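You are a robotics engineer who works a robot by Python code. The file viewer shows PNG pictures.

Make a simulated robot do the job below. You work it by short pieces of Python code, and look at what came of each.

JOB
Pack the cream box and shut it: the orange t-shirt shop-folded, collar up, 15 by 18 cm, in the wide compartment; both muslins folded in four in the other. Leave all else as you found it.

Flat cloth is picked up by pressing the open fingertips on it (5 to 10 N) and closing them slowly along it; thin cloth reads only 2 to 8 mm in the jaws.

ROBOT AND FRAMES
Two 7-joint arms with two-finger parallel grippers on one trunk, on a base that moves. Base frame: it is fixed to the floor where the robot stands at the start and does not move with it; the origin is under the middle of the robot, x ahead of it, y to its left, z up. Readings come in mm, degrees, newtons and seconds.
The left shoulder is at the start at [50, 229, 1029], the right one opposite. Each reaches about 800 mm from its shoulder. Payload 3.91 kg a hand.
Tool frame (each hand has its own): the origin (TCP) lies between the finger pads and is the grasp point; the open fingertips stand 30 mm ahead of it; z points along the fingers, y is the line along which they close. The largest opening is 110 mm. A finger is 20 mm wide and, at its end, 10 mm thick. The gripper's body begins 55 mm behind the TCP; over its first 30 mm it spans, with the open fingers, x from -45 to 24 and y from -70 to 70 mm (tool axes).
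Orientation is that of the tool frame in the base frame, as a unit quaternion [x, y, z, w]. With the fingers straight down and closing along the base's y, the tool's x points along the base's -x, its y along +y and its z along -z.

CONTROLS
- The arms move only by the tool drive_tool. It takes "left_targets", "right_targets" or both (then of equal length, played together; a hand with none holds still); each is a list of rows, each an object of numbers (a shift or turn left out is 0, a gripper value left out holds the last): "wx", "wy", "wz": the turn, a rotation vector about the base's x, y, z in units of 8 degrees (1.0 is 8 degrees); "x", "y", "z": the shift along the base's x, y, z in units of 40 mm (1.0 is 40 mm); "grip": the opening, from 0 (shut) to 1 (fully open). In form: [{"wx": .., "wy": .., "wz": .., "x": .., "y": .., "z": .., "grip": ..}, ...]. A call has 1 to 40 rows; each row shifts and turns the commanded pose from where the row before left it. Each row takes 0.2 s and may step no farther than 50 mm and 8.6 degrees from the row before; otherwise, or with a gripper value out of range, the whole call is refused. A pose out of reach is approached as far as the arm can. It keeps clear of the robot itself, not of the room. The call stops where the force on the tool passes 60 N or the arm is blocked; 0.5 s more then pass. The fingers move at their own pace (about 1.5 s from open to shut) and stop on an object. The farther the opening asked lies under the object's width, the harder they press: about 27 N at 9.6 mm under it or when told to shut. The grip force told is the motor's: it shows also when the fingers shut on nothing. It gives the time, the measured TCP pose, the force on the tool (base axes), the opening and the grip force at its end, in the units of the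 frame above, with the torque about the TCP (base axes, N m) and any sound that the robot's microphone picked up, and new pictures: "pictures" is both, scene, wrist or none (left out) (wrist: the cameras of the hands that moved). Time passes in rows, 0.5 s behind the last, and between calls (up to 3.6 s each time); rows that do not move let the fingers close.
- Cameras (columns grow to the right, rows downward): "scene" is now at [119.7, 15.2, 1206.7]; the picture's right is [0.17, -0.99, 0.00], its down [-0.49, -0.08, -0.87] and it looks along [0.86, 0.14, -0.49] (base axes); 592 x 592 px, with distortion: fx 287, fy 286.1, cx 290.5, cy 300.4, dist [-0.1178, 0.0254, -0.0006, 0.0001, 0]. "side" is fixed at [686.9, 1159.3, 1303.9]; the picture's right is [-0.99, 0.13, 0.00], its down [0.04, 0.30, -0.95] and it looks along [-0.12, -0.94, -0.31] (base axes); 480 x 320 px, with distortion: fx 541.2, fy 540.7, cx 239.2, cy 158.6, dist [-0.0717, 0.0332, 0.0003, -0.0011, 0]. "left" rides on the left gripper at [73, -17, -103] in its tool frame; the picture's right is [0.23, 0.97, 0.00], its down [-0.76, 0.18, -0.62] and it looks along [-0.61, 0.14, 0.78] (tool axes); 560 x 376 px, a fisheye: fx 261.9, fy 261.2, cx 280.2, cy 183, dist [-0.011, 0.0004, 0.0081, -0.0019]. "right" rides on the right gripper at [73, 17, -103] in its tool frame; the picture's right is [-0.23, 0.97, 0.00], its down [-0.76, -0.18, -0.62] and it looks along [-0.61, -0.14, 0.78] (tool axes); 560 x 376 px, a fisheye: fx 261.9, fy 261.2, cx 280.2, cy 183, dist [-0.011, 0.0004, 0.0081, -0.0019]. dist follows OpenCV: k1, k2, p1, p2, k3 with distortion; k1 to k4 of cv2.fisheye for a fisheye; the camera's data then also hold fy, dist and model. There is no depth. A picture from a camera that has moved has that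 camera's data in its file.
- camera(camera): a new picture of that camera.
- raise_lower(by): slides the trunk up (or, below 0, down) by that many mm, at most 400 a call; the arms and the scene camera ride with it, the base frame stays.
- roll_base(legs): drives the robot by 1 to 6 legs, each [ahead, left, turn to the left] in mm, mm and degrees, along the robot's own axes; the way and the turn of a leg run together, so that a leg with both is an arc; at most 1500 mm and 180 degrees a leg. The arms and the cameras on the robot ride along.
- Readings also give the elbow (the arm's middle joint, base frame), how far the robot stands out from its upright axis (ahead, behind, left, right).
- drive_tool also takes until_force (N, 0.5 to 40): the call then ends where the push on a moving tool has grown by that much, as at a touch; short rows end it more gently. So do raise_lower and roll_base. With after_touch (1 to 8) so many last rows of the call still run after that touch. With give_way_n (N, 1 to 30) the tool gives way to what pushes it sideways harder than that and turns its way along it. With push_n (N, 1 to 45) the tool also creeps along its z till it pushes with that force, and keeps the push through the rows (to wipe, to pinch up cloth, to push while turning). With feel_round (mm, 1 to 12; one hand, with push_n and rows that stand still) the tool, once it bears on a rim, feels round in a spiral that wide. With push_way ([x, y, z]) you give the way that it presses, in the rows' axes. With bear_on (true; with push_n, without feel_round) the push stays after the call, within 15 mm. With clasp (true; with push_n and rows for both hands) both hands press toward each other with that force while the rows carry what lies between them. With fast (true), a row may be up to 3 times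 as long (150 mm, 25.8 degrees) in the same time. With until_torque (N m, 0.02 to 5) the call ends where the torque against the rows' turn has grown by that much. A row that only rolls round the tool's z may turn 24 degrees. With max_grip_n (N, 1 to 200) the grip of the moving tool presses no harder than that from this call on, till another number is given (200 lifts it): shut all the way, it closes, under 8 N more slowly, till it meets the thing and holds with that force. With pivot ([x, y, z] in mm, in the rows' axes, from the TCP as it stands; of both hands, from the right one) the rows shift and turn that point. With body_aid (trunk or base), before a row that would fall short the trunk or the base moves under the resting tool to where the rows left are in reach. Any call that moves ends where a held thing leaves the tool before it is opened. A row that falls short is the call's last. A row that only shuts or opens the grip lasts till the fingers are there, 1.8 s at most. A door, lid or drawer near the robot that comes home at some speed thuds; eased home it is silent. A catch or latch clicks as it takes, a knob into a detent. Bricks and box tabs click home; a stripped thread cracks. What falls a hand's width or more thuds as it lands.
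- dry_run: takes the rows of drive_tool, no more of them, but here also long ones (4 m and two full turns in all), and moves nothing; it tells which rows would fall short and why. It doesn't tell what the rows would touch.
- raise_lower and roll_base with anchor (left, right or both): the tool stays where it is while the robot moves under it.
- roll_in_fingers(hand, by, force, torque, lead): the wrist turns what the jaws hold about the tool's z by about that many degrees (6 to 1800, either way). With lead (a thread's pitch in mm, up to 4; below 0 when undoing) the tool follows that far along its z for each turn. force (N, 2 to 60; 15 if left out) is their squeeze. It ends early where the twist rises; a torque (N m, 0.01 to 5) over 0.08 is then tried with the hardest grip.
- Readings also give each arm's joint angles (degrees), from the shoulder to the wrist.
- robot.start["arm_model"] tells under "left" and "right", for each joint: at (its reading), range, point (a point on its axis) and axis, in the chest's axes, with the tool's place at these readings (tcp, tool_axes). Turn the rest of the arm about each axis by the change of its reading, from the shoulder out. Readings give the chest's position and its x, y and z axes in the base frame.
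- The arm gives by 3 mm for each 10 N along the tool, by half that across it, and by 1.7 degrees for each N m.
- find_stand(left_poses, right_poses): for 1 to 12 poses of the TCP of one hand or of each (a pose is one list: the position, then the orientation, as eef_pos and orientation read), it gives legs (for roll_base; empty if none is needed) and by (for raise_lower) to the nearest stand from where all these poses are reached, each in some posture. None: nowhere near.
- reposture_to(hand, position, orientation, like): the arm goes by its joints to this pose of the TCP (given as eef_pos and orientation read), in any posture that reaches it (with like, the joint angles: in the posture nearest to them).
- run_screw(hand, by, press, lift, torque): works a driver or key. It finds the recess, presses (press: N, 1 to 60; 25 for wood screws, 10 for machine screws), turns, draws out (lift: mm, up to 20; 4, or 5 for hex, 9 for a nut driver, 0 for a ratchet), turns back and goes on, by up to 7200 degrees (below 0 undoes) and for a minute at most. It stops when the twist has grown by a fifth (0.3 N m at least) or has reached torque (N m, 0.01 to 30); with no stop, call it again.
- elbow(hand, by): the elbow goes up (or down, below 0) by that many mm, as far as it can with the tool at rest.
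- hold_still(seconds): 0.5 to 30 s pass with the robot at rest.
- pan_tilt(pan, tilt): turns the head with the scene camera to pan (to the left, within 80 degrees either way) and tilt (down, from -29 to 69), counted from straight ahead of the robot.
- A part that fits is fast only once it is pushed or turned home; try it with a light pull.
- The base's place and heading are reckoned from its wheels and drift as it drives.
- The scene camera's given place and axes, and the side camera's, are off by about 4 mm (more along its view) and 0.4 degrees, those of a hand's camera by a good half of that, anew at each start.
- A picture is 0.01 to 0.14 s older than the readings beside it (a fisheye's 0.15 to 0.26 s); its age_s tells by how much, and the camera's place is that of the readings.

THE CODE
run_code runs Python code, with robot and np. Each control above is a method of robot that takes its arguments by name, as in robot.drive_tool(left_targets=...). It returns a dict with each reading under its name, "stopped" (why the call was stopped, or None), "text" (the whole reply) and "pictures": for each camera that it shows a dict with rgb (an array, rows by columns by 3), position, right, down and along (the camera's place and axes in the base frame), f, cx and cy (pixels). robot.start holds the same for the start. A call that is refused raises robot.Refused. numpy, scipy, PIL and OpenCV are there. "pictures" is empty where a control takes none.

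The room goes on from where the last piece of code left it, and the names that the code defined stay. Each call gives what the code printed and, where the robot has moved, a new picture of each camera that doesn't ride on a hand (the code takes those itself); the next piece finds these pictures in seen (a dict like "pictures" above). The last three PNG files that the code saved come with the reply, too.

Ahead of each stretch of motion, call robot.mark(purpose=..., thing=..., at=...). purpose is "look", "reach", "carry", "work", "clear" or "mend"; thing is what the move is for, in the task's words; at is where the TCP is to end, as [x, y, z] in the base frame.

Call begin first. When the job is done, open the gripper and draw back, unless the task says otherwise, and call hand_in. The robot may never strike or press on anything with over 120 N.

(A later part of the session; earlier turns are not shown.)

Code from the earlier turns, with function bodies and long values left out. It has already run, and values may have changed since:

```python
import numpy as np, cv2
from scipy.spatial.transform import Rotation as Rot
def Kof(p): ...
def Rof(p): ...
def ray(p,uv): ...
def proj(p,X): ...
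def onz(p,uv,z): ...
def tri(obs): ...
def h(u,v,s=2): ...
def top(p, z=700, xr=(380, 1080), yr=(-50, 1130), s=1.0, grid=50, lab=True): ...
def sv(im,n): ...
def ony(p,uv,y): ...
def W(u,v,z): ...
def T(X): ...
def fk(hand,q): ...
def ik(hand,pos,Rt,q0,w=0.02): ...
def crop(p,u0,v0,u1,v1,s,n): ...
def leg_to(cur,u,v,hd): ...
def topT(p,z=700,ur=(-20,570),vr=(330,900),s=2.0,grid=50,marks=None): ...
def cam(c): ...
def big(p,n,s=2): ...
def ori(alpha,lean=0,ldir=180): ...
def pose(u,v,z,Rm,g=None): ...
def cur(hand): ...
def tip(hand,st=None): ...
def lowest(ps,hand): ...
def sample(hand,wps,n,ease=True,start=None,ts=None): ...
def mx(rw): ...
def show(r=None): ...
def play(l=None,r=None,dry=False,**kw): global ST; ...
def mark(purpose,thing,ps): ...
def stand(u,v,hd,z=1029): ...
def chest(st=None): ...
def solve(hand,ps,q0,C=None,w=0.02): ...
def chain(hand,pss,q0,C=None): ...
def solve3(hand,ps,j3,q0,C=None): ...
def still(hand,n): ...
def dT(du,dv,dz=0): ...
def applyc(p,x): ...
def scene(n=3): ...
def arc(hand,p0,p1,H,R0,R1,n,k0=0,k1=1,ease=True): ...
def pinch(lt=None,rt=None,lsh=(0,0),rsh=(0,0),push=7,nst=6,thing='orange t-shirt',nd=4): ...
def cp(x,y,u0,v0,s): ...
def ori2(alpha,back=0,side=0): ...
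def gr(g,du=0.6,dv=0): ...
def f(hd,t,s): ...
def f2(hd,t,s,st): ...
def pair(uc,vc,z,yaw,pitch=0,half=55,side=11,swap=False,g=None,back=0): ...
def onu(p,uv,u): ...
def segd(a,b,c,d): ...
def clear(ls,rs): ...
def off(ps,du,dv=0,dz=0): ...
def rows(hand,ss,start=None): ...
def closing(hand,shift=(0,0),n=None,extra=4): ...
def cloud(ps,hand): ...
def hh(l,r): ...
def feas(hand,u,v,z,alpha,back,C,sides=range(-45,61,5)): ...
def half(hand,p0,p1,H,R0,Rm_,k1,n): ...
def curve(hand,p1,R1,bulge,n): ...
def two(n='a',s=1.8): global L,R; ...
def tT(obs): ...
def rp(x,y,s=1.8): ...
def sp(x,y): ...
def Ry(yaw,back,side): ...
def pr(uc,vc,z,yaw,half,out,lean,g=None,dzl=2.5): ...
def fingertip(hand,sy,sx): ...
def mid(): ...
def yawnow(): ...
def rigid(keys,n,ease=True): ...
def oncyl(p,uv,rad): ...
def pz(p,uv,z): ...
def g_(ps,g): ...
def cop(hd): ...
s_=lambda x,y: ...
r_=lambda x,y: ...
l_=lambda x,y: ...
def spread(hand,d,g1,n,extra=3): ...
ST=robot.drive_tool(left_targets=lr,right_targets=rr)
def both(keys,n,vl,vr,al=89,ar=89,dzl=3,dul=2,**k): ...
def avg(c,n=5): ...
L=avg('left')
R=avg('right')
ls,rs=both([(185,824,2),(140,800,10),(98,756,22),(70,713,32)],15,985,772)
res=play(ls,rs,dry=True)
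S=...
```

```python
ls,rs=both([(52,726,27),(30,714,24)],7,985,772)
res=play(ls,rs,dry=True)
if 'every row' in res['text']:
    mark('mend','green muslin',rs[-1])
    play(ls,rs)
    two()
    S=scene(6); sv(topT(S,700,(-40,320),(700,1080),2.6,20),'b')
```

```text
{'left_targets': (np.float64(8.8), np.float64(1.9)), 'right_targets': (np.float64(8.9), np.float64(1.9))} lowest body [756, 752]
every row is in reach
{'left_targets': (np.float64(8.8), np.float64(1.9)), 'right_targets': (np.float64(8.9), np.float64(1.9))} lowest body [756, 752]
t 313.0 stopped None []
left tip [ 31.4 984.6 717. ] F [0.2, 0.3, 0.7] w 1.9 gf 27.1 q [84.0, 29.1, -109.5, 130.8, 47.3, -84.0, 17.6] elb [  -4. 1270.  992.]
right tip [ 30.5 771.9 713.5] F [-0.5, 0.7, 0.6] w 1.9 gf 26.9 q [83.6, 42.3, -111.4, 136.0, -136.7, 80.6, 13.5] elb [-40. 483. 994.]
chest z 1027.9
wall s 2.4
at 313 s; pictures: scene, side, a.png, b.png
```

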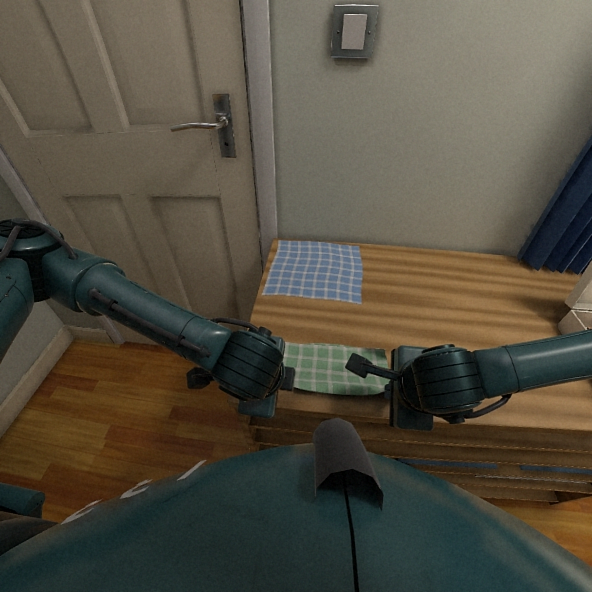

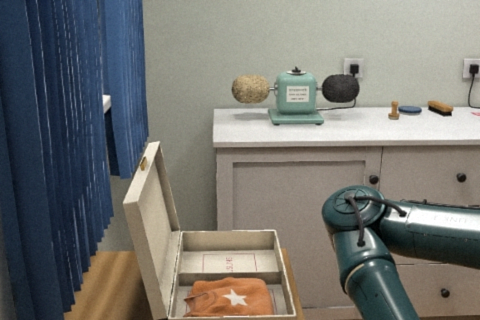

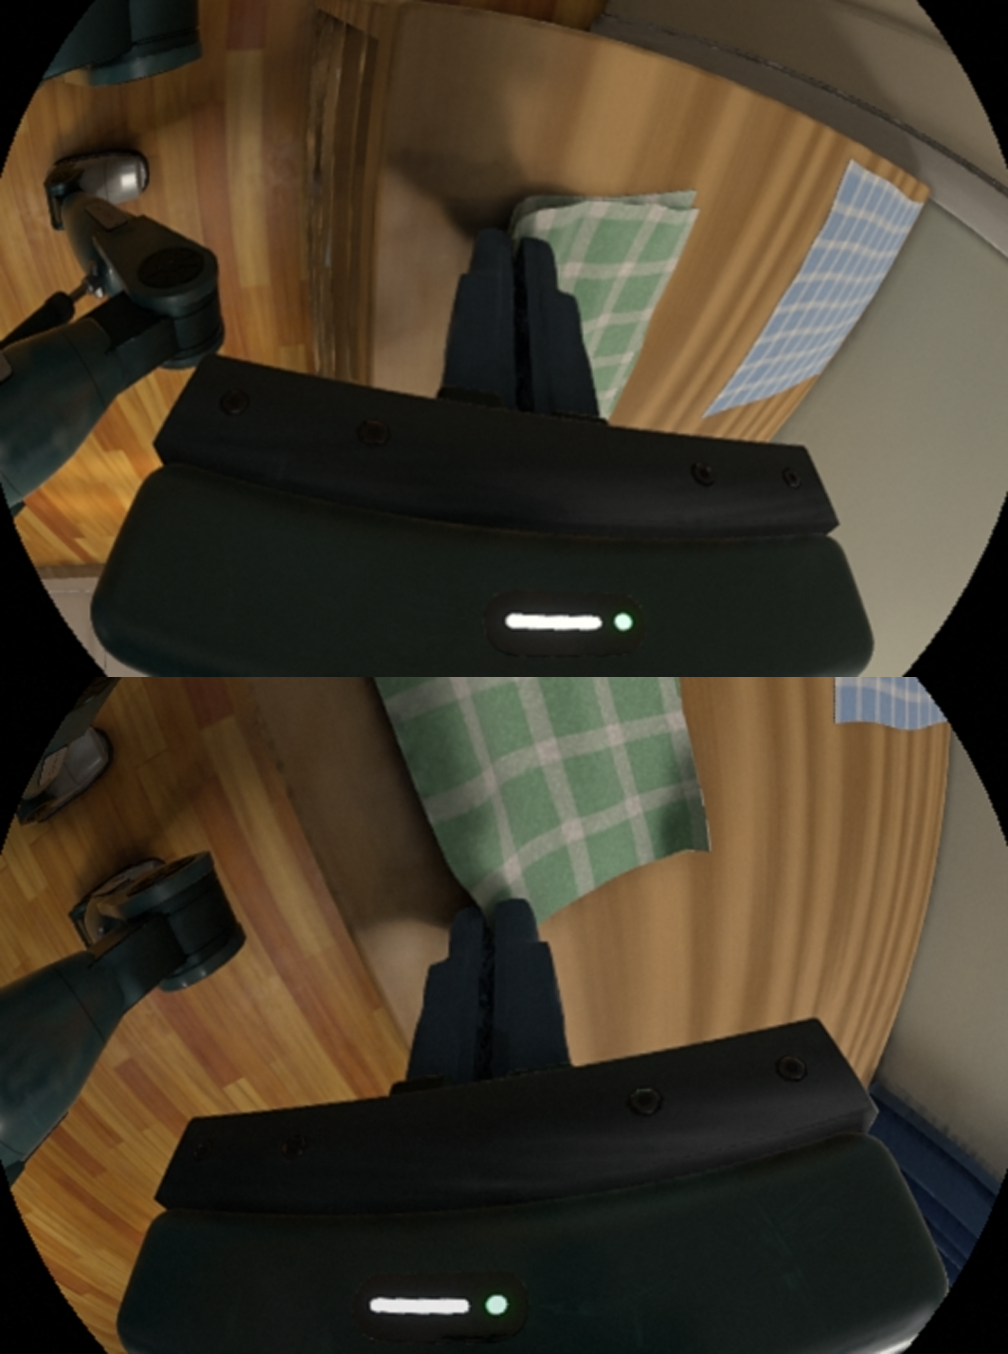

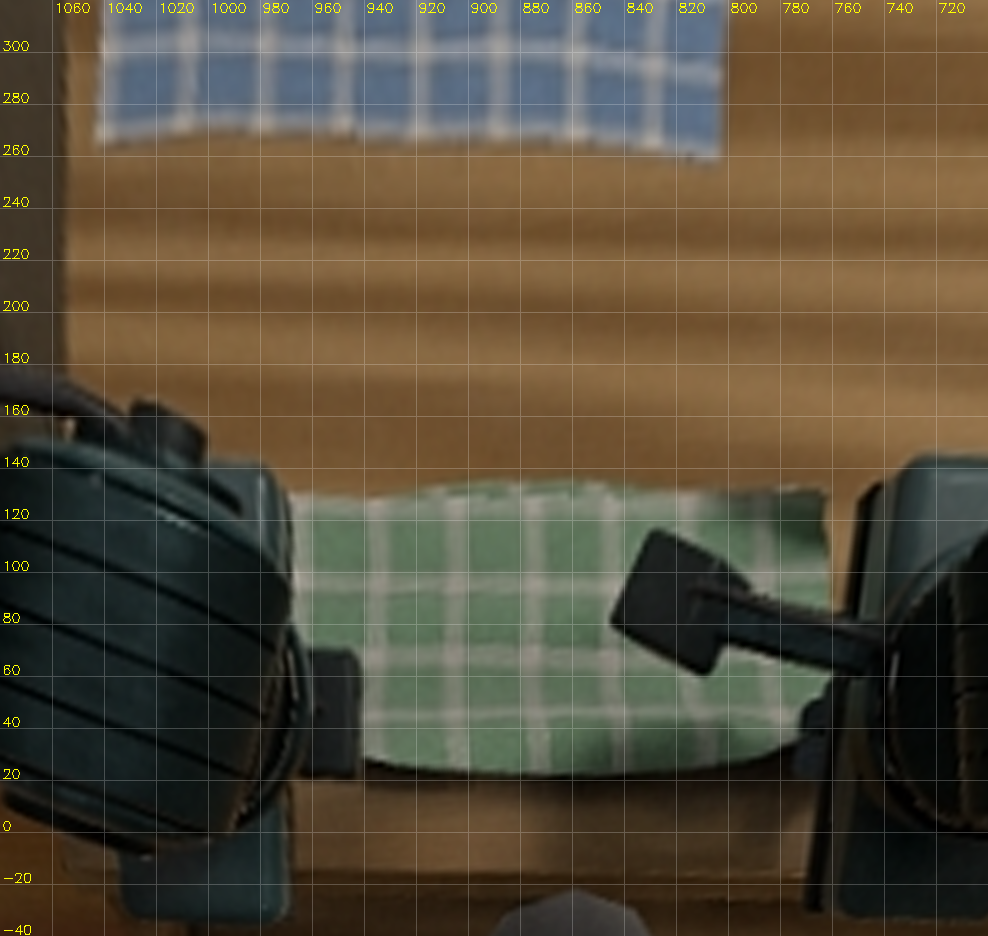

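```python
def pq(uc,vc,z,yaw,half,out,back=0,g=None,dzl=3.5):
    """side-by-side pair (left hand on the pair's left); yaw 0: closing along u; yaw -90: left hand far, closing along v"""
    Rz=Rot.from_euler('z',yaw,degrees=True); o=Rz.apply([0,half,0])
    return (pose(uc+o[0],vc+o[1],z+dzl,Ry(yaw,back,out),g),pose(uc-o[0],vc-o[1],z,Ry(yaw,back,-out),g))
for half,out in [(43,16),(43,18),(43,20),(45,18)]: print(half,out,hh(*pq(72,884,705,-90,half,out)).round(1))
l,r=pq(74,886,752,-90,48,19,0,40)
cl,cr=cur('left'),cur('right')
lw=[g_(off(cl,-3,0,1),10),g_(off(cl,-14,0,6),24),g_(off(cl,-18,0,34),28),pose(85,965,775,ori2(50,0,2),36),l]
rw=[g_(off(cr,-3,0,1),10),g_(off(cr,-14,0,6),24),g_(off(cr,-18,0,34),28),pose(14,805,772,ori2(50,20,0),36),r]
ts=[.07,.16,.28,.62,1]
ls=sample('left',lw,24,ts=ts,ease=False); rs=sample('right',rw,24,ts=ts,ease=False)
print([round(hh(a,b)) for a,b in zip(ls,rs)])
clear(ls[7::4],rs[7::4])
res=play(ls,rs,dry=True)
```

```text
43 16 6.6
43 18 6.1
43 20 13.7
45 18 8.6
[48, 48, 48, 48, 48, 48, 48, 48, 46, 43, 41, 40, 40, 39, 37, 33, 28, 24, 21, 18, 18, 17, 15, 18]
[  89.   31. -105.  135.   58.  -84.   10.] 0 [  87.   43. -106.  142. -129.   86.   21.] 0 fore-L/hand-R 215.0 hand-L/fore-R 215.0 fore/fore 215.0 up 421.0 386.0
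[ 90.  32. -98. 119.  78. -79. -28.] 0 [  86.   40. -100.  140. -123.   89.   38.] 0 fore-L/hand-R 217.0 hand-L/fore-R 217.0 fore/fore 218.0 up 409.0 432.0
[ 89.  26. -94. 101.  91. -83. -61.] 0 [  83.   35.  -95.  137. -120.   92.   58.] 0 fore-L/hand-R 221.0 hand-L/fore-R 223.0 fore/fore 225.0 up 386.0 449.0
[ 86.  17. -92.  85.  97. -88. -91.] 0 [  78.   28.  -92.  132. -121.   96.   80.] 0 fore-L/hand-R 220.0 hand-L/fore-R 220.0 fore/fore 227.0 up 339.0 416.0
[  83.    3.  -91.   63.  101.  -95. -120.] 0 [  73.   20.  -89.  124. -125.   99.  101.] 0 fore-L/hand-R 195.0 hand-L/fore-R 221.0 fore/fore 199.0 up 251.0 341.0
{'left_targets': (np.float64(14.6), np.float64(5.8)), 'right_targets': (np.float64(12.3), np.float64(5.5))} lowest body [766, 762]
every row is in reach
at 313 s; pictures: scene, side
```

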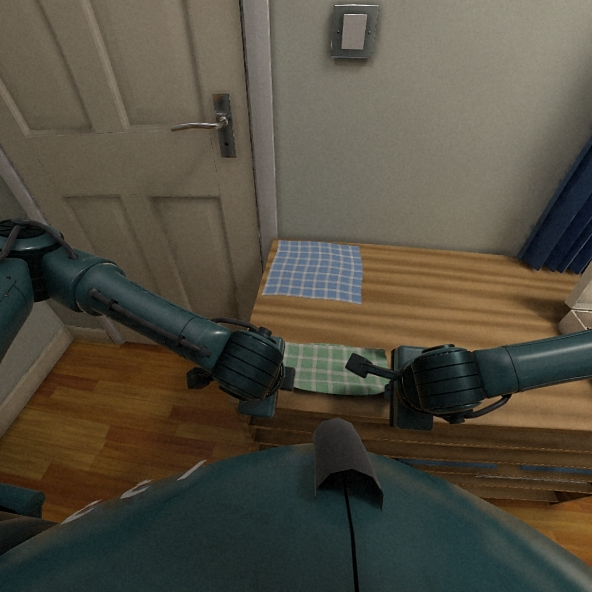

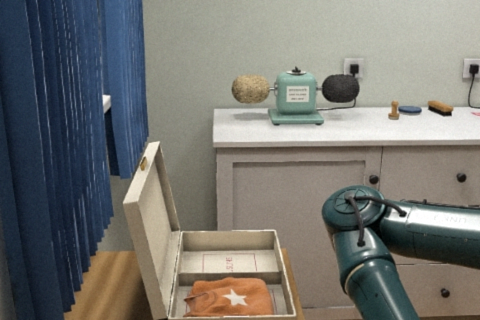

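```python
mark('clear','green muslin',rs[6]); play(ls[:7],rs[:7])
two('b')
mark('reach','green muslin',rs[-1]); play(ls[7:],rs[7:])
two()
sv(np.hstack([topT(L,703,(-10,160),(740,1020),2.4,10),topT(R,701,(-10,160),(740,1020),2.4,10)]),'c')
```

```text
{'left_targets': (np.float64(12.0), np.float64(1.6)), 'right_targets': (np.float64(12.1), np.float64(1.4))} lowest body [766, 762]
t 315.0 stopped None []
left tip [ 13.4 984.8 752.7] F [0.1, 0.0, 0.7] w 28.2 gf 0.0 q [87.2, 29.6, -105.3, 135.8, 53.9, -87.7, 17.7] elb [  -4. 1272. 1010.]
right tip [ 13.  771.8 749.1] F [-0.2, 0.9, 0.1] w 28.2 gf 0.0 q [87.5, 43.0, -108.2, 141.7, -130.6, 84.7, 16.5] elb [ -40.  481. 1012.]
chest z 1028.8
wall s 1.2
{'left_targets': (np.float64(14.6), np.float64(5.8)), 'right_targets': (np.float64(12.3), np.float64(5.5))} lowest body [811, 802]
t 319.0 stopped None []
left tip [121.5 885.4 755.3] F [0.1, 0.2, 0.1] w 40.2 gf 0.1 q [85.2, 3.2, -94.9, 63.0, 104.7, -93.1, -121.1] elb [  28. 1133.  999.]
right tip [ 25.8 886.2 751.5] F [-0.4, 1.0, 0.5] w 40.2 gf 0.1 q [73.1, 20.0, -89.2, 124.1, -124.6, 98.8, 101.5] elb [  6. 591. 941.]
chest z 1026.8
wall s 1.1
at 319 s; pictures: scene, side, b.png, a.png, c.png
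```

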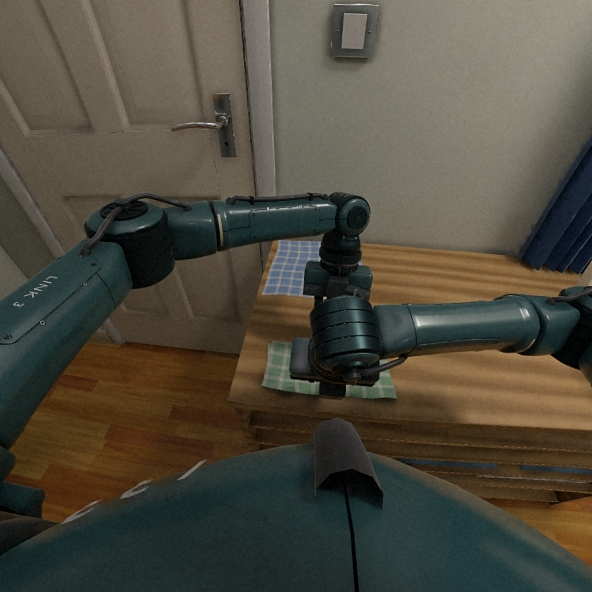

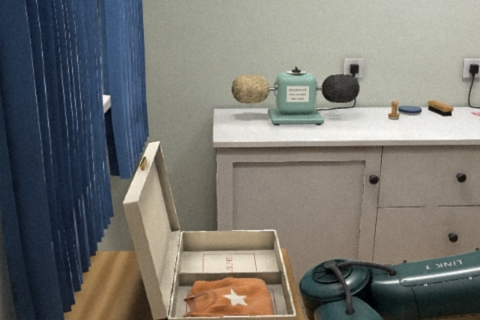

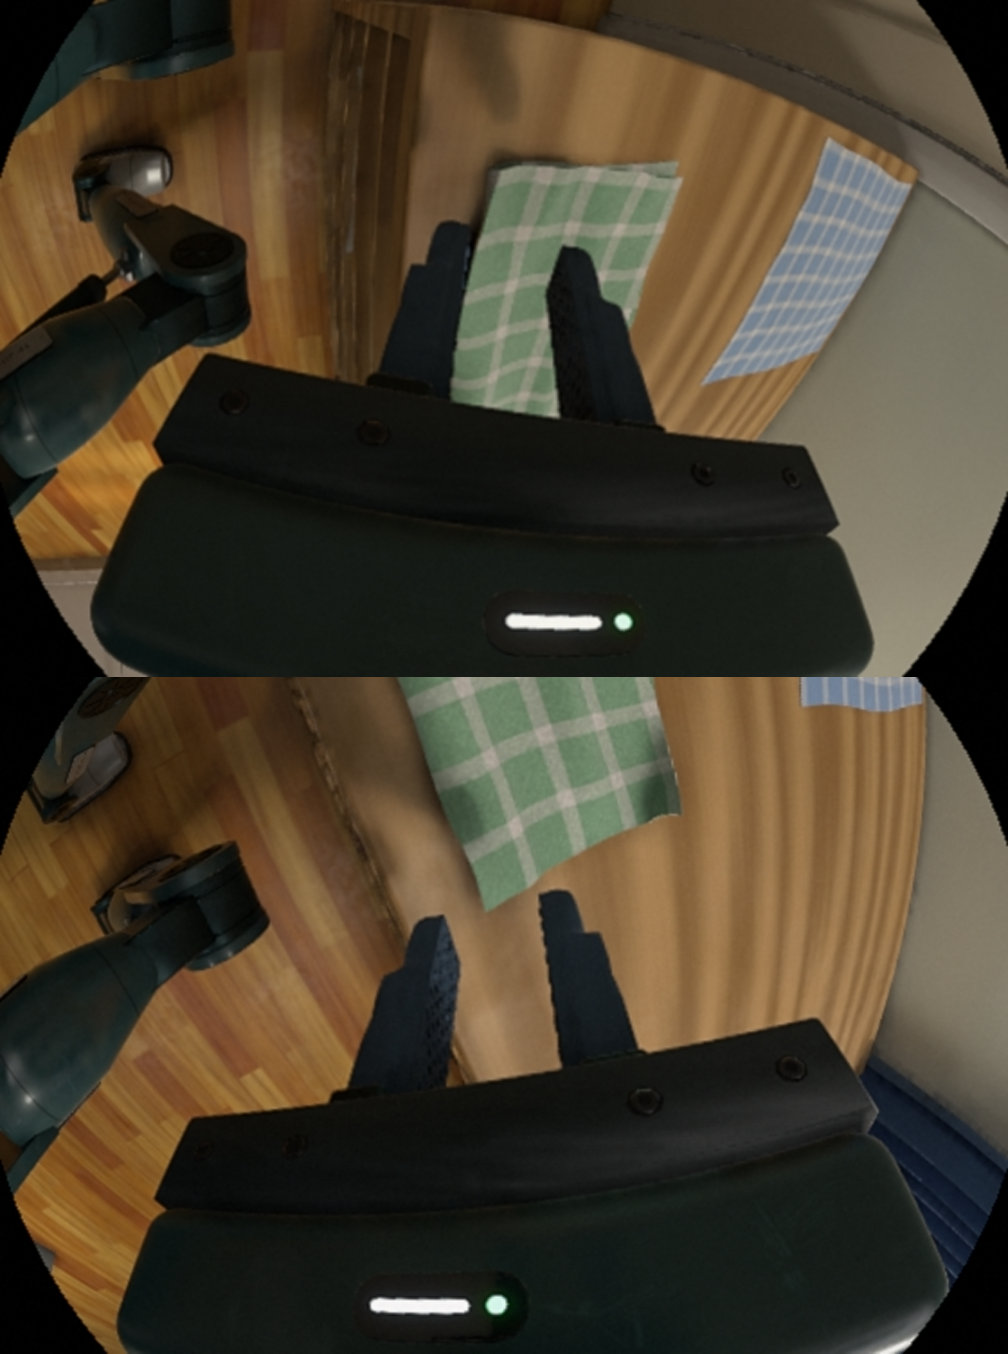

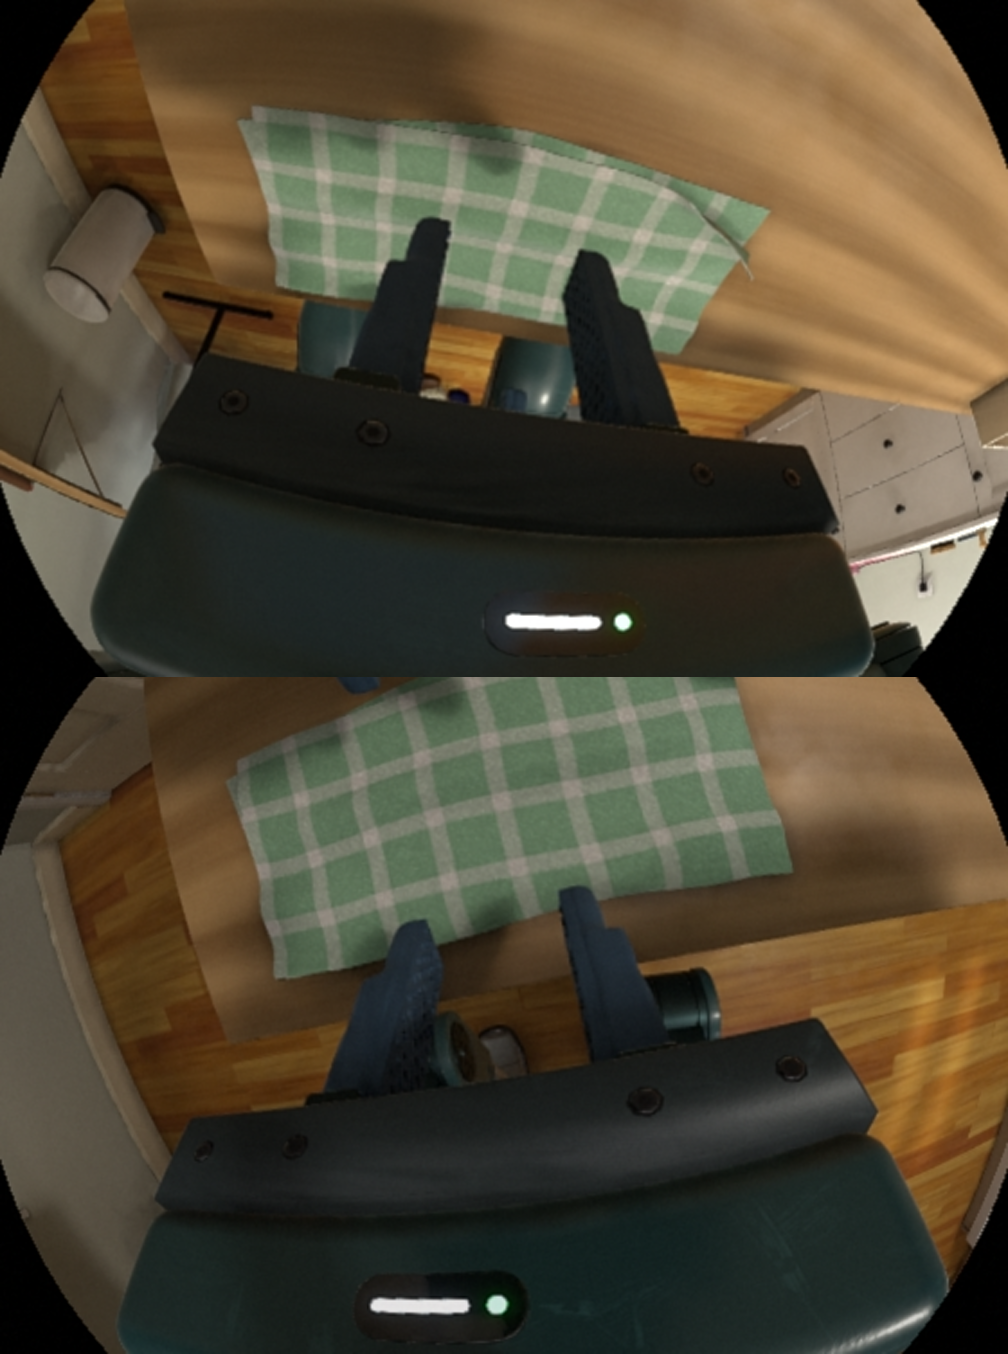

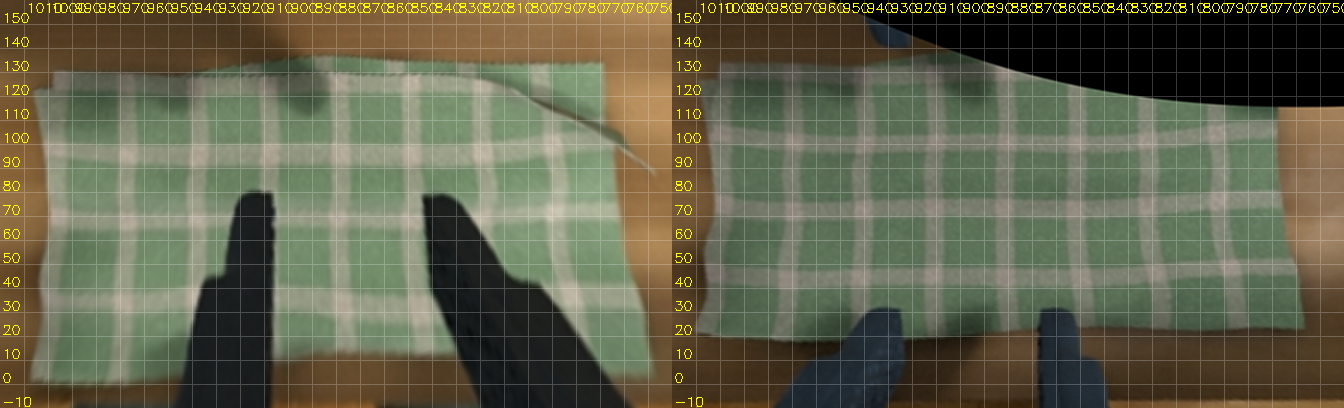

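```python
lt=pose(116.5,882,713,Ry(-90,0,20),40); rt=pose(35,885,710,Ry(-90,0,-20),40)
print(hh(lt,rt))
mark('reach','green muslin',rt)
play(sample('left',[lt],5),sample('right',[rt],5))
M0={k:np.array(ST[k+'_moment']) for k in('left','right')}; F0={k:np.array(ST[k+'_force']) for k in('left','right')}
play(still('left',6),still('right',6),push_n=8,push_way=[0,0,-1])
def cop(hd):
    F=np.array(ST[hd+'_force'])-F0[hd]; M=np.array(ST[hd+'_moment'])-M0[hd]; Rm=cur(hd)[1]
    Ft=Rm.inv().apply(F); Mt=Rm.inv().apply(M)
    ry=(Mt[0]+0.03*Ft[1])/Ft[2]*1000
    print(hd,'F',F.round(1),'M',M.round(2),'centre of pressure along tool y',round(ry,1),'tilt y',np.degrees(Rm.as_matrix()[2,1]).round(2))
cop('left'); cop('right')
two()
```

```text
11.79505597985005
{'left_targets': (np.float64(13.4), np.float64(0.3)), 'right_targets': (np.float64(13.3), np.float64(0.3))} lowest body [785, 774]
t 320.4 stopped None []
left tip [117.6 882.9 712.9] F [0.0, 0.0, -0.1] w 40.2 gf 0.0 q [80.7, 2.2, -96.4, 61.2, 101.7, -89.6, -121.6] elb [  25. 1128.  976.]
right tip [ 34.3 885.4 710.2] F [-0.7, 0.8, 0.5] w 40.2 gf 0.0 q [70.3, 20.6, -94.7, 120.8, -131.4, 93.5, 100.8] elb [ -0. 587. 926.]
chest z 1027.9
wall s 0.5
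{'left_targets': (np.float64(0.0), np.float64(0.0)), 'right_targets': (np.float64(0.0), np.float64(0.0))} lowest body [785, 775]
t 321.9 stopped None []
left tip [117.9 882.4 706.6] F [-0.7, 2.0, 9.3] w 39.8 gf 0.1 q [79.9, 1.6, -96.4, 59.7, 101.3, -89.6, -122.5] elb [  23. 1125.  971.]
right tip [ 34.3 885.2 702.7] F [0.1, -0.2, 7.7] w 40.3 gf 0.4 q [69.5, 20.5, -95.5, 120.2, -132.7, 92.8, 100.7] elb [ -1. 587. 922.]
chest z 1028.2
wall s 1.1
left F [-0.7  2.   9.4] M [-0.03  0.02 -0.02] centre of pressure along tool y 9.5 tilt y -0.03
right F [ 0.8 -1.   7.2] M [-0.06  0.03  0.01] centre of pressure along tool y 4.2 tilt y 0.09
at 322 s; pictures: scene, side, a.png
```

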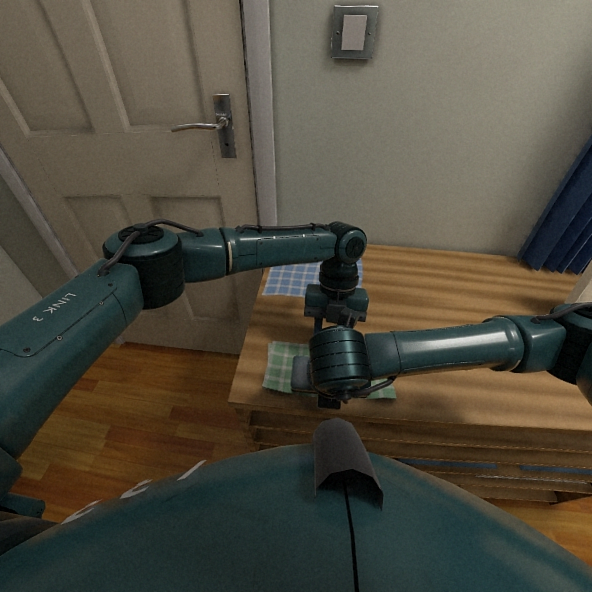

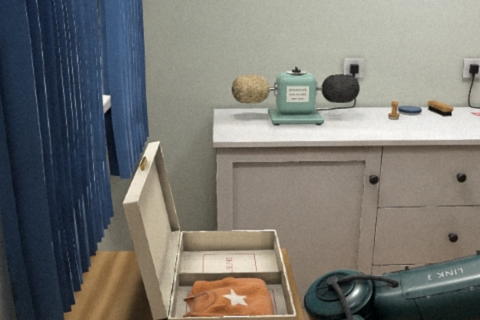

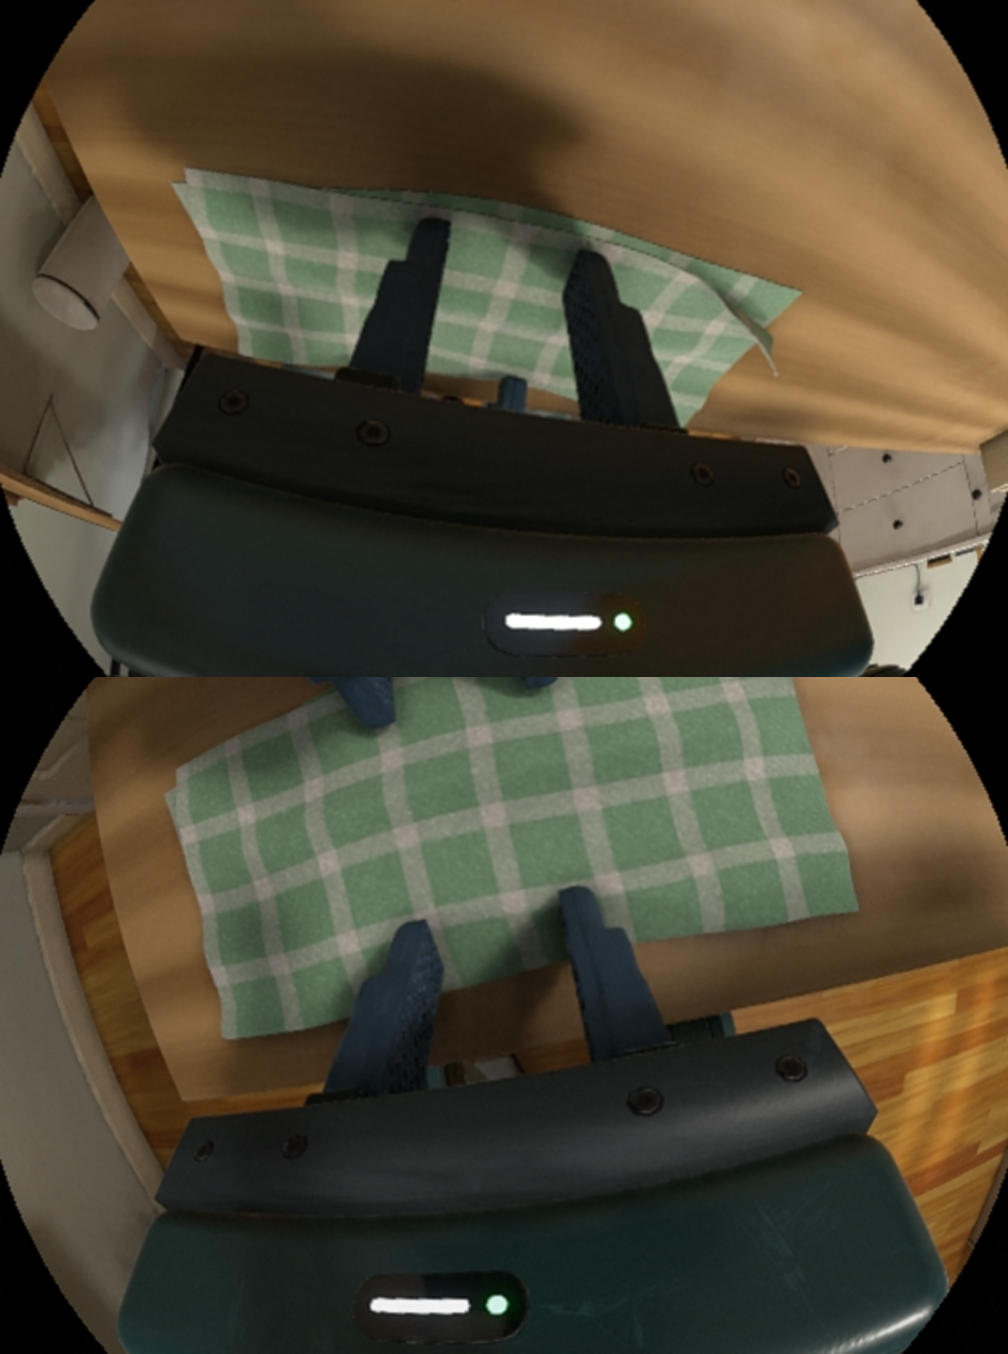

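```python
l=closing('left',(0,-16),9,5); r=closing('right',(0,-16),9,5)
play(l,r,push_n=8,push_way=[0,0,-1])
two()
```

```text
{'left_targets': (np.float64(1.8), np.float64(0.0)), 'right_targets': (np.float64(1.8), np.float64(0.0))} lowest body [779, 767]
t 325.0 stopped None []
left tip [116.6 867.1 706.3] F [-1.3, 1.5, 9.2] w 5.0 gf 4.1 q [79.5, -1.2, -96.0, 56.9, 100.9, -89.9, -122.4] elb [  22. 1110.  970.]
right tip [ 35.1 870.1 702.9] F [1.4, 1.6, 6.1] w 2.1 gf 27.0 q [69.5, 24.0, -95.6, 122.5, -133.3, 91.7, 99.7] elb [ -8. 570. 924.]
chest z 1028.2
wall s 5.0
at 325 s; pictures: scene, side, a.png
```

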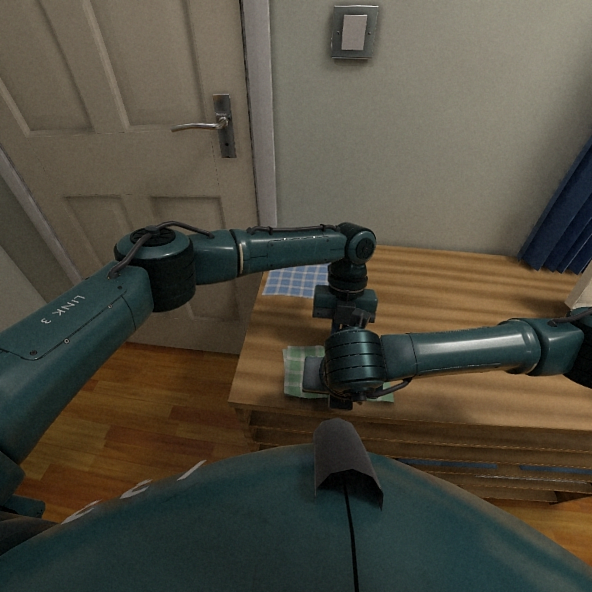

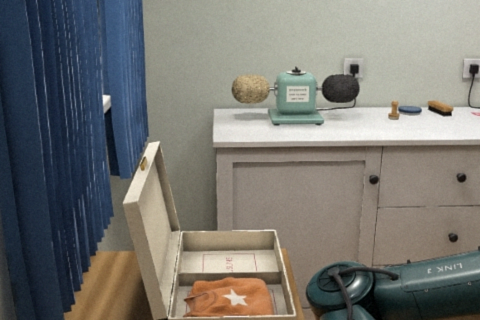

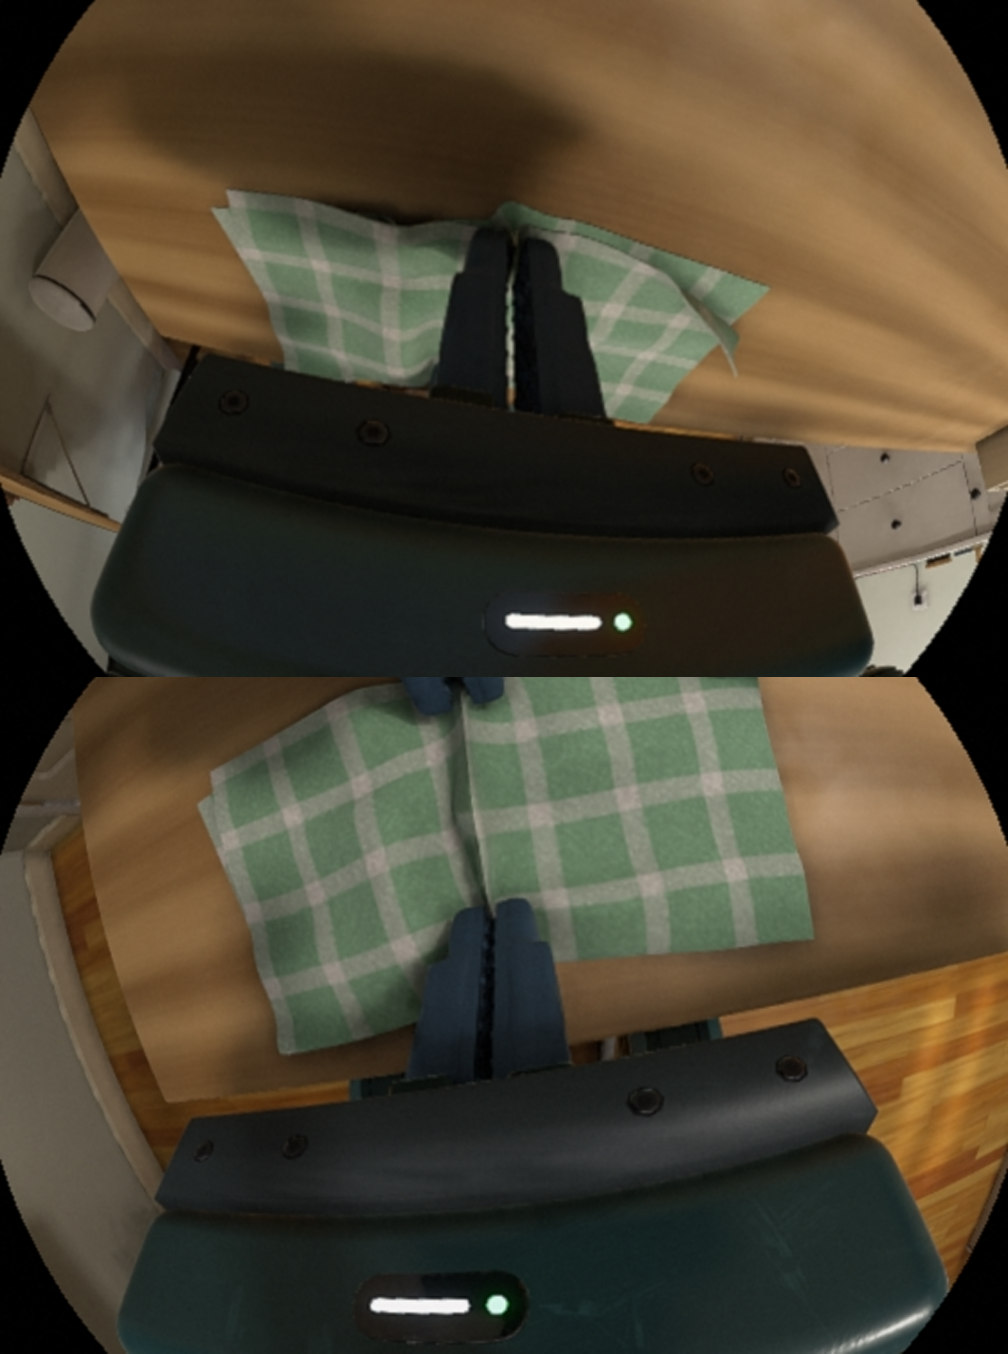

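```python
L=avg('left',6); R=avg('right',6)
crop(L,190,90,350,170,8,'a'); crop(R,200,0,340,210,6,'b')
sv(np.hstack([topT(L,703,(-10,160),(740,1020),2.4,10),topT(R,701,(-10,160),(740,1020),2.4,10)]),'c')
r=robot.hold_still(seconds=0.5); ST=r; show()
```

```text
t 325.5 stopped None []
left tip [116.6 867.1 706.3] F [-1.3, 1.4, 8.4] w 5.0 gf 4.7 q [79.5, -1.2, -96.0, 56.9, 100.9, -89.9, -122.4] elb [  22. 1110.  970.]
right tip [ 35.1 870.1 702.9] F [1.3, 1.6, 6.5] w 2.1 gf 27.1 q [69.5, 24.0, -95.5, 122.5, -133.3, 91.7, 99.7] elb [ -8. 570. 924.]
chest z 1028.2
at 326 s; pictures: scene, side, a.png, b.png, c.png
```

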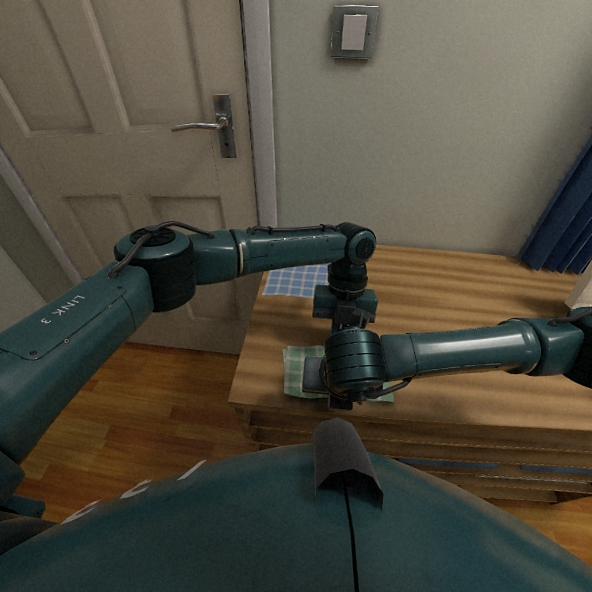

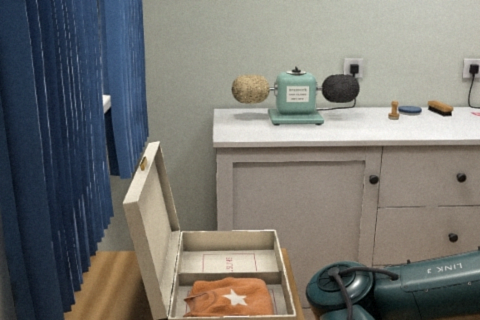

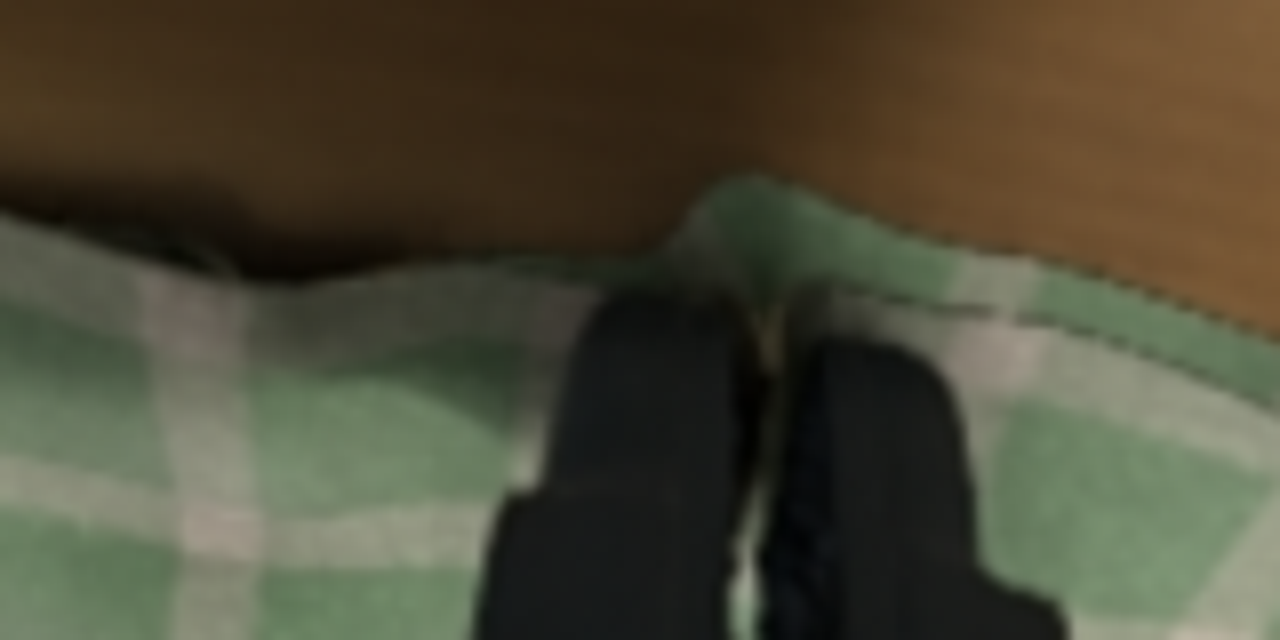

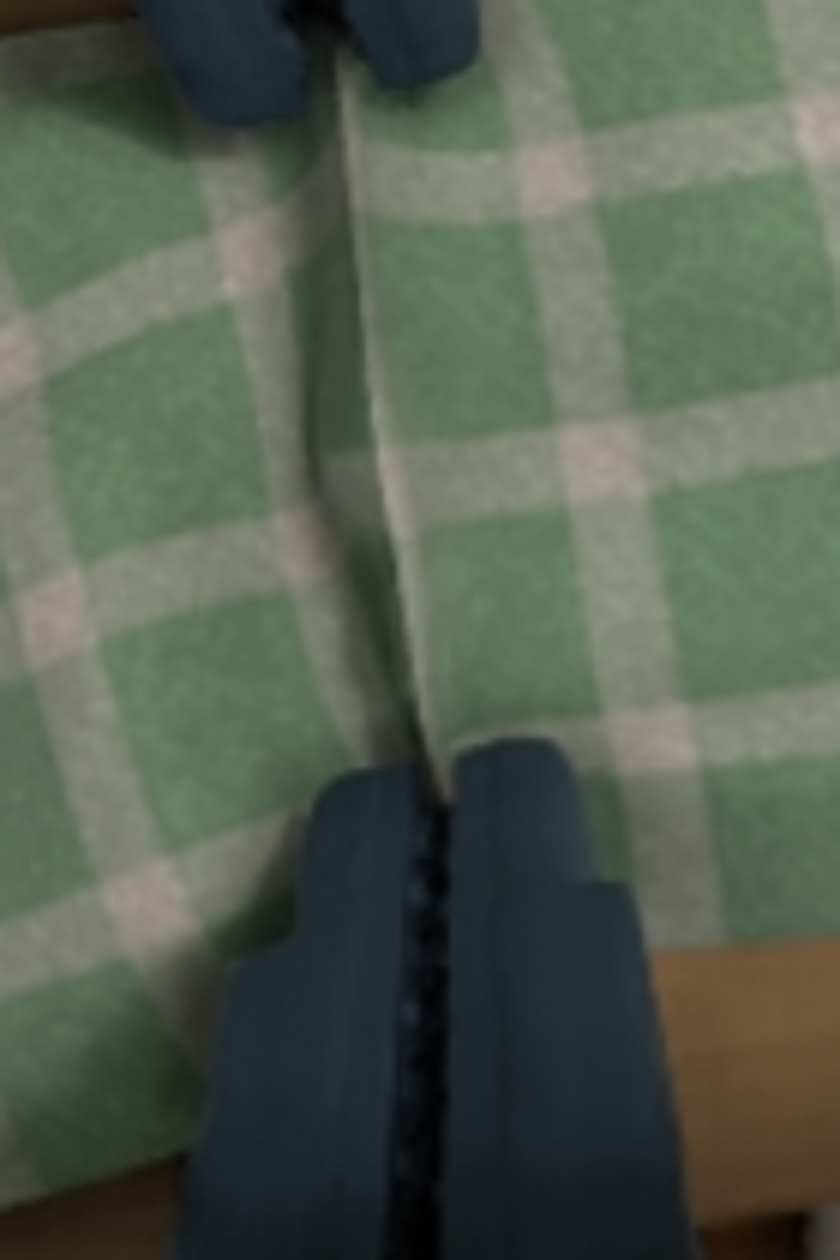

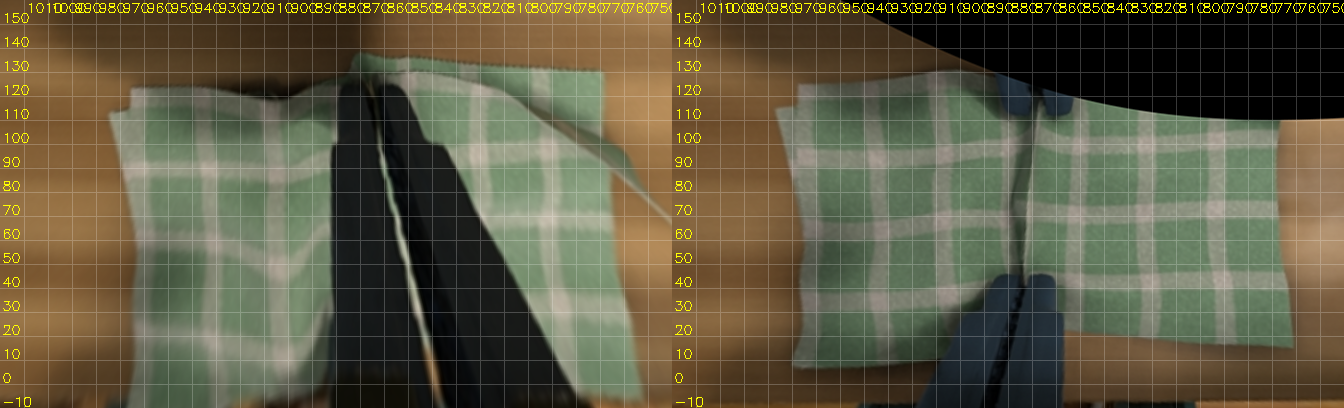

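```python
mark('mend','green muslin',cur('right'))
l=spread('left',(0,16),40,9,2); r=spread('right',(0,16),40,9,2)
play(l,r,push_n=7,push_way=[0,0,-1])
L=avg('left',3); R=avg('right',3)
crop(L,90,80,450,240,3,'a')
sv(np.hstack([topT(L,703,(-10,160),(740,1020),2.4,10),topT(R,701,(-10,160),(740,1020),2.4,10)]),'b')
sv(topT(L,703.5,(100,150),(820,950),8,5),'c')
```

```text
{'left_targets': (np.float64(1.8), np.float64(0.0)), 'right_targets': (np.float64(1.8), np.float64(0.0))} lowest body [778, 767]
t 328.1 stopped None []
left tip [117.5 881.7 706.2] F [-0.1, -1.4, 5.8] w 39.8 gf 0.3 q [79.5, 1.7, -95.7, 60.0, 100.6, -89.8, -122.3] elb [  23. 1125.  970.]
right tip [ 34.7 884.8 702.8] F [-0.3, -0.5, 5.6] w 39.5 gf 0.1 q [69.3, 20.6, -95.4, 120.3, -133.1, 93.2, 100.5] elb [ -2. 587. 921.]
chest z 1028.1
wall s 3.1
at 328 s; pictures: scene, side, a.png, b.png, c.png
```

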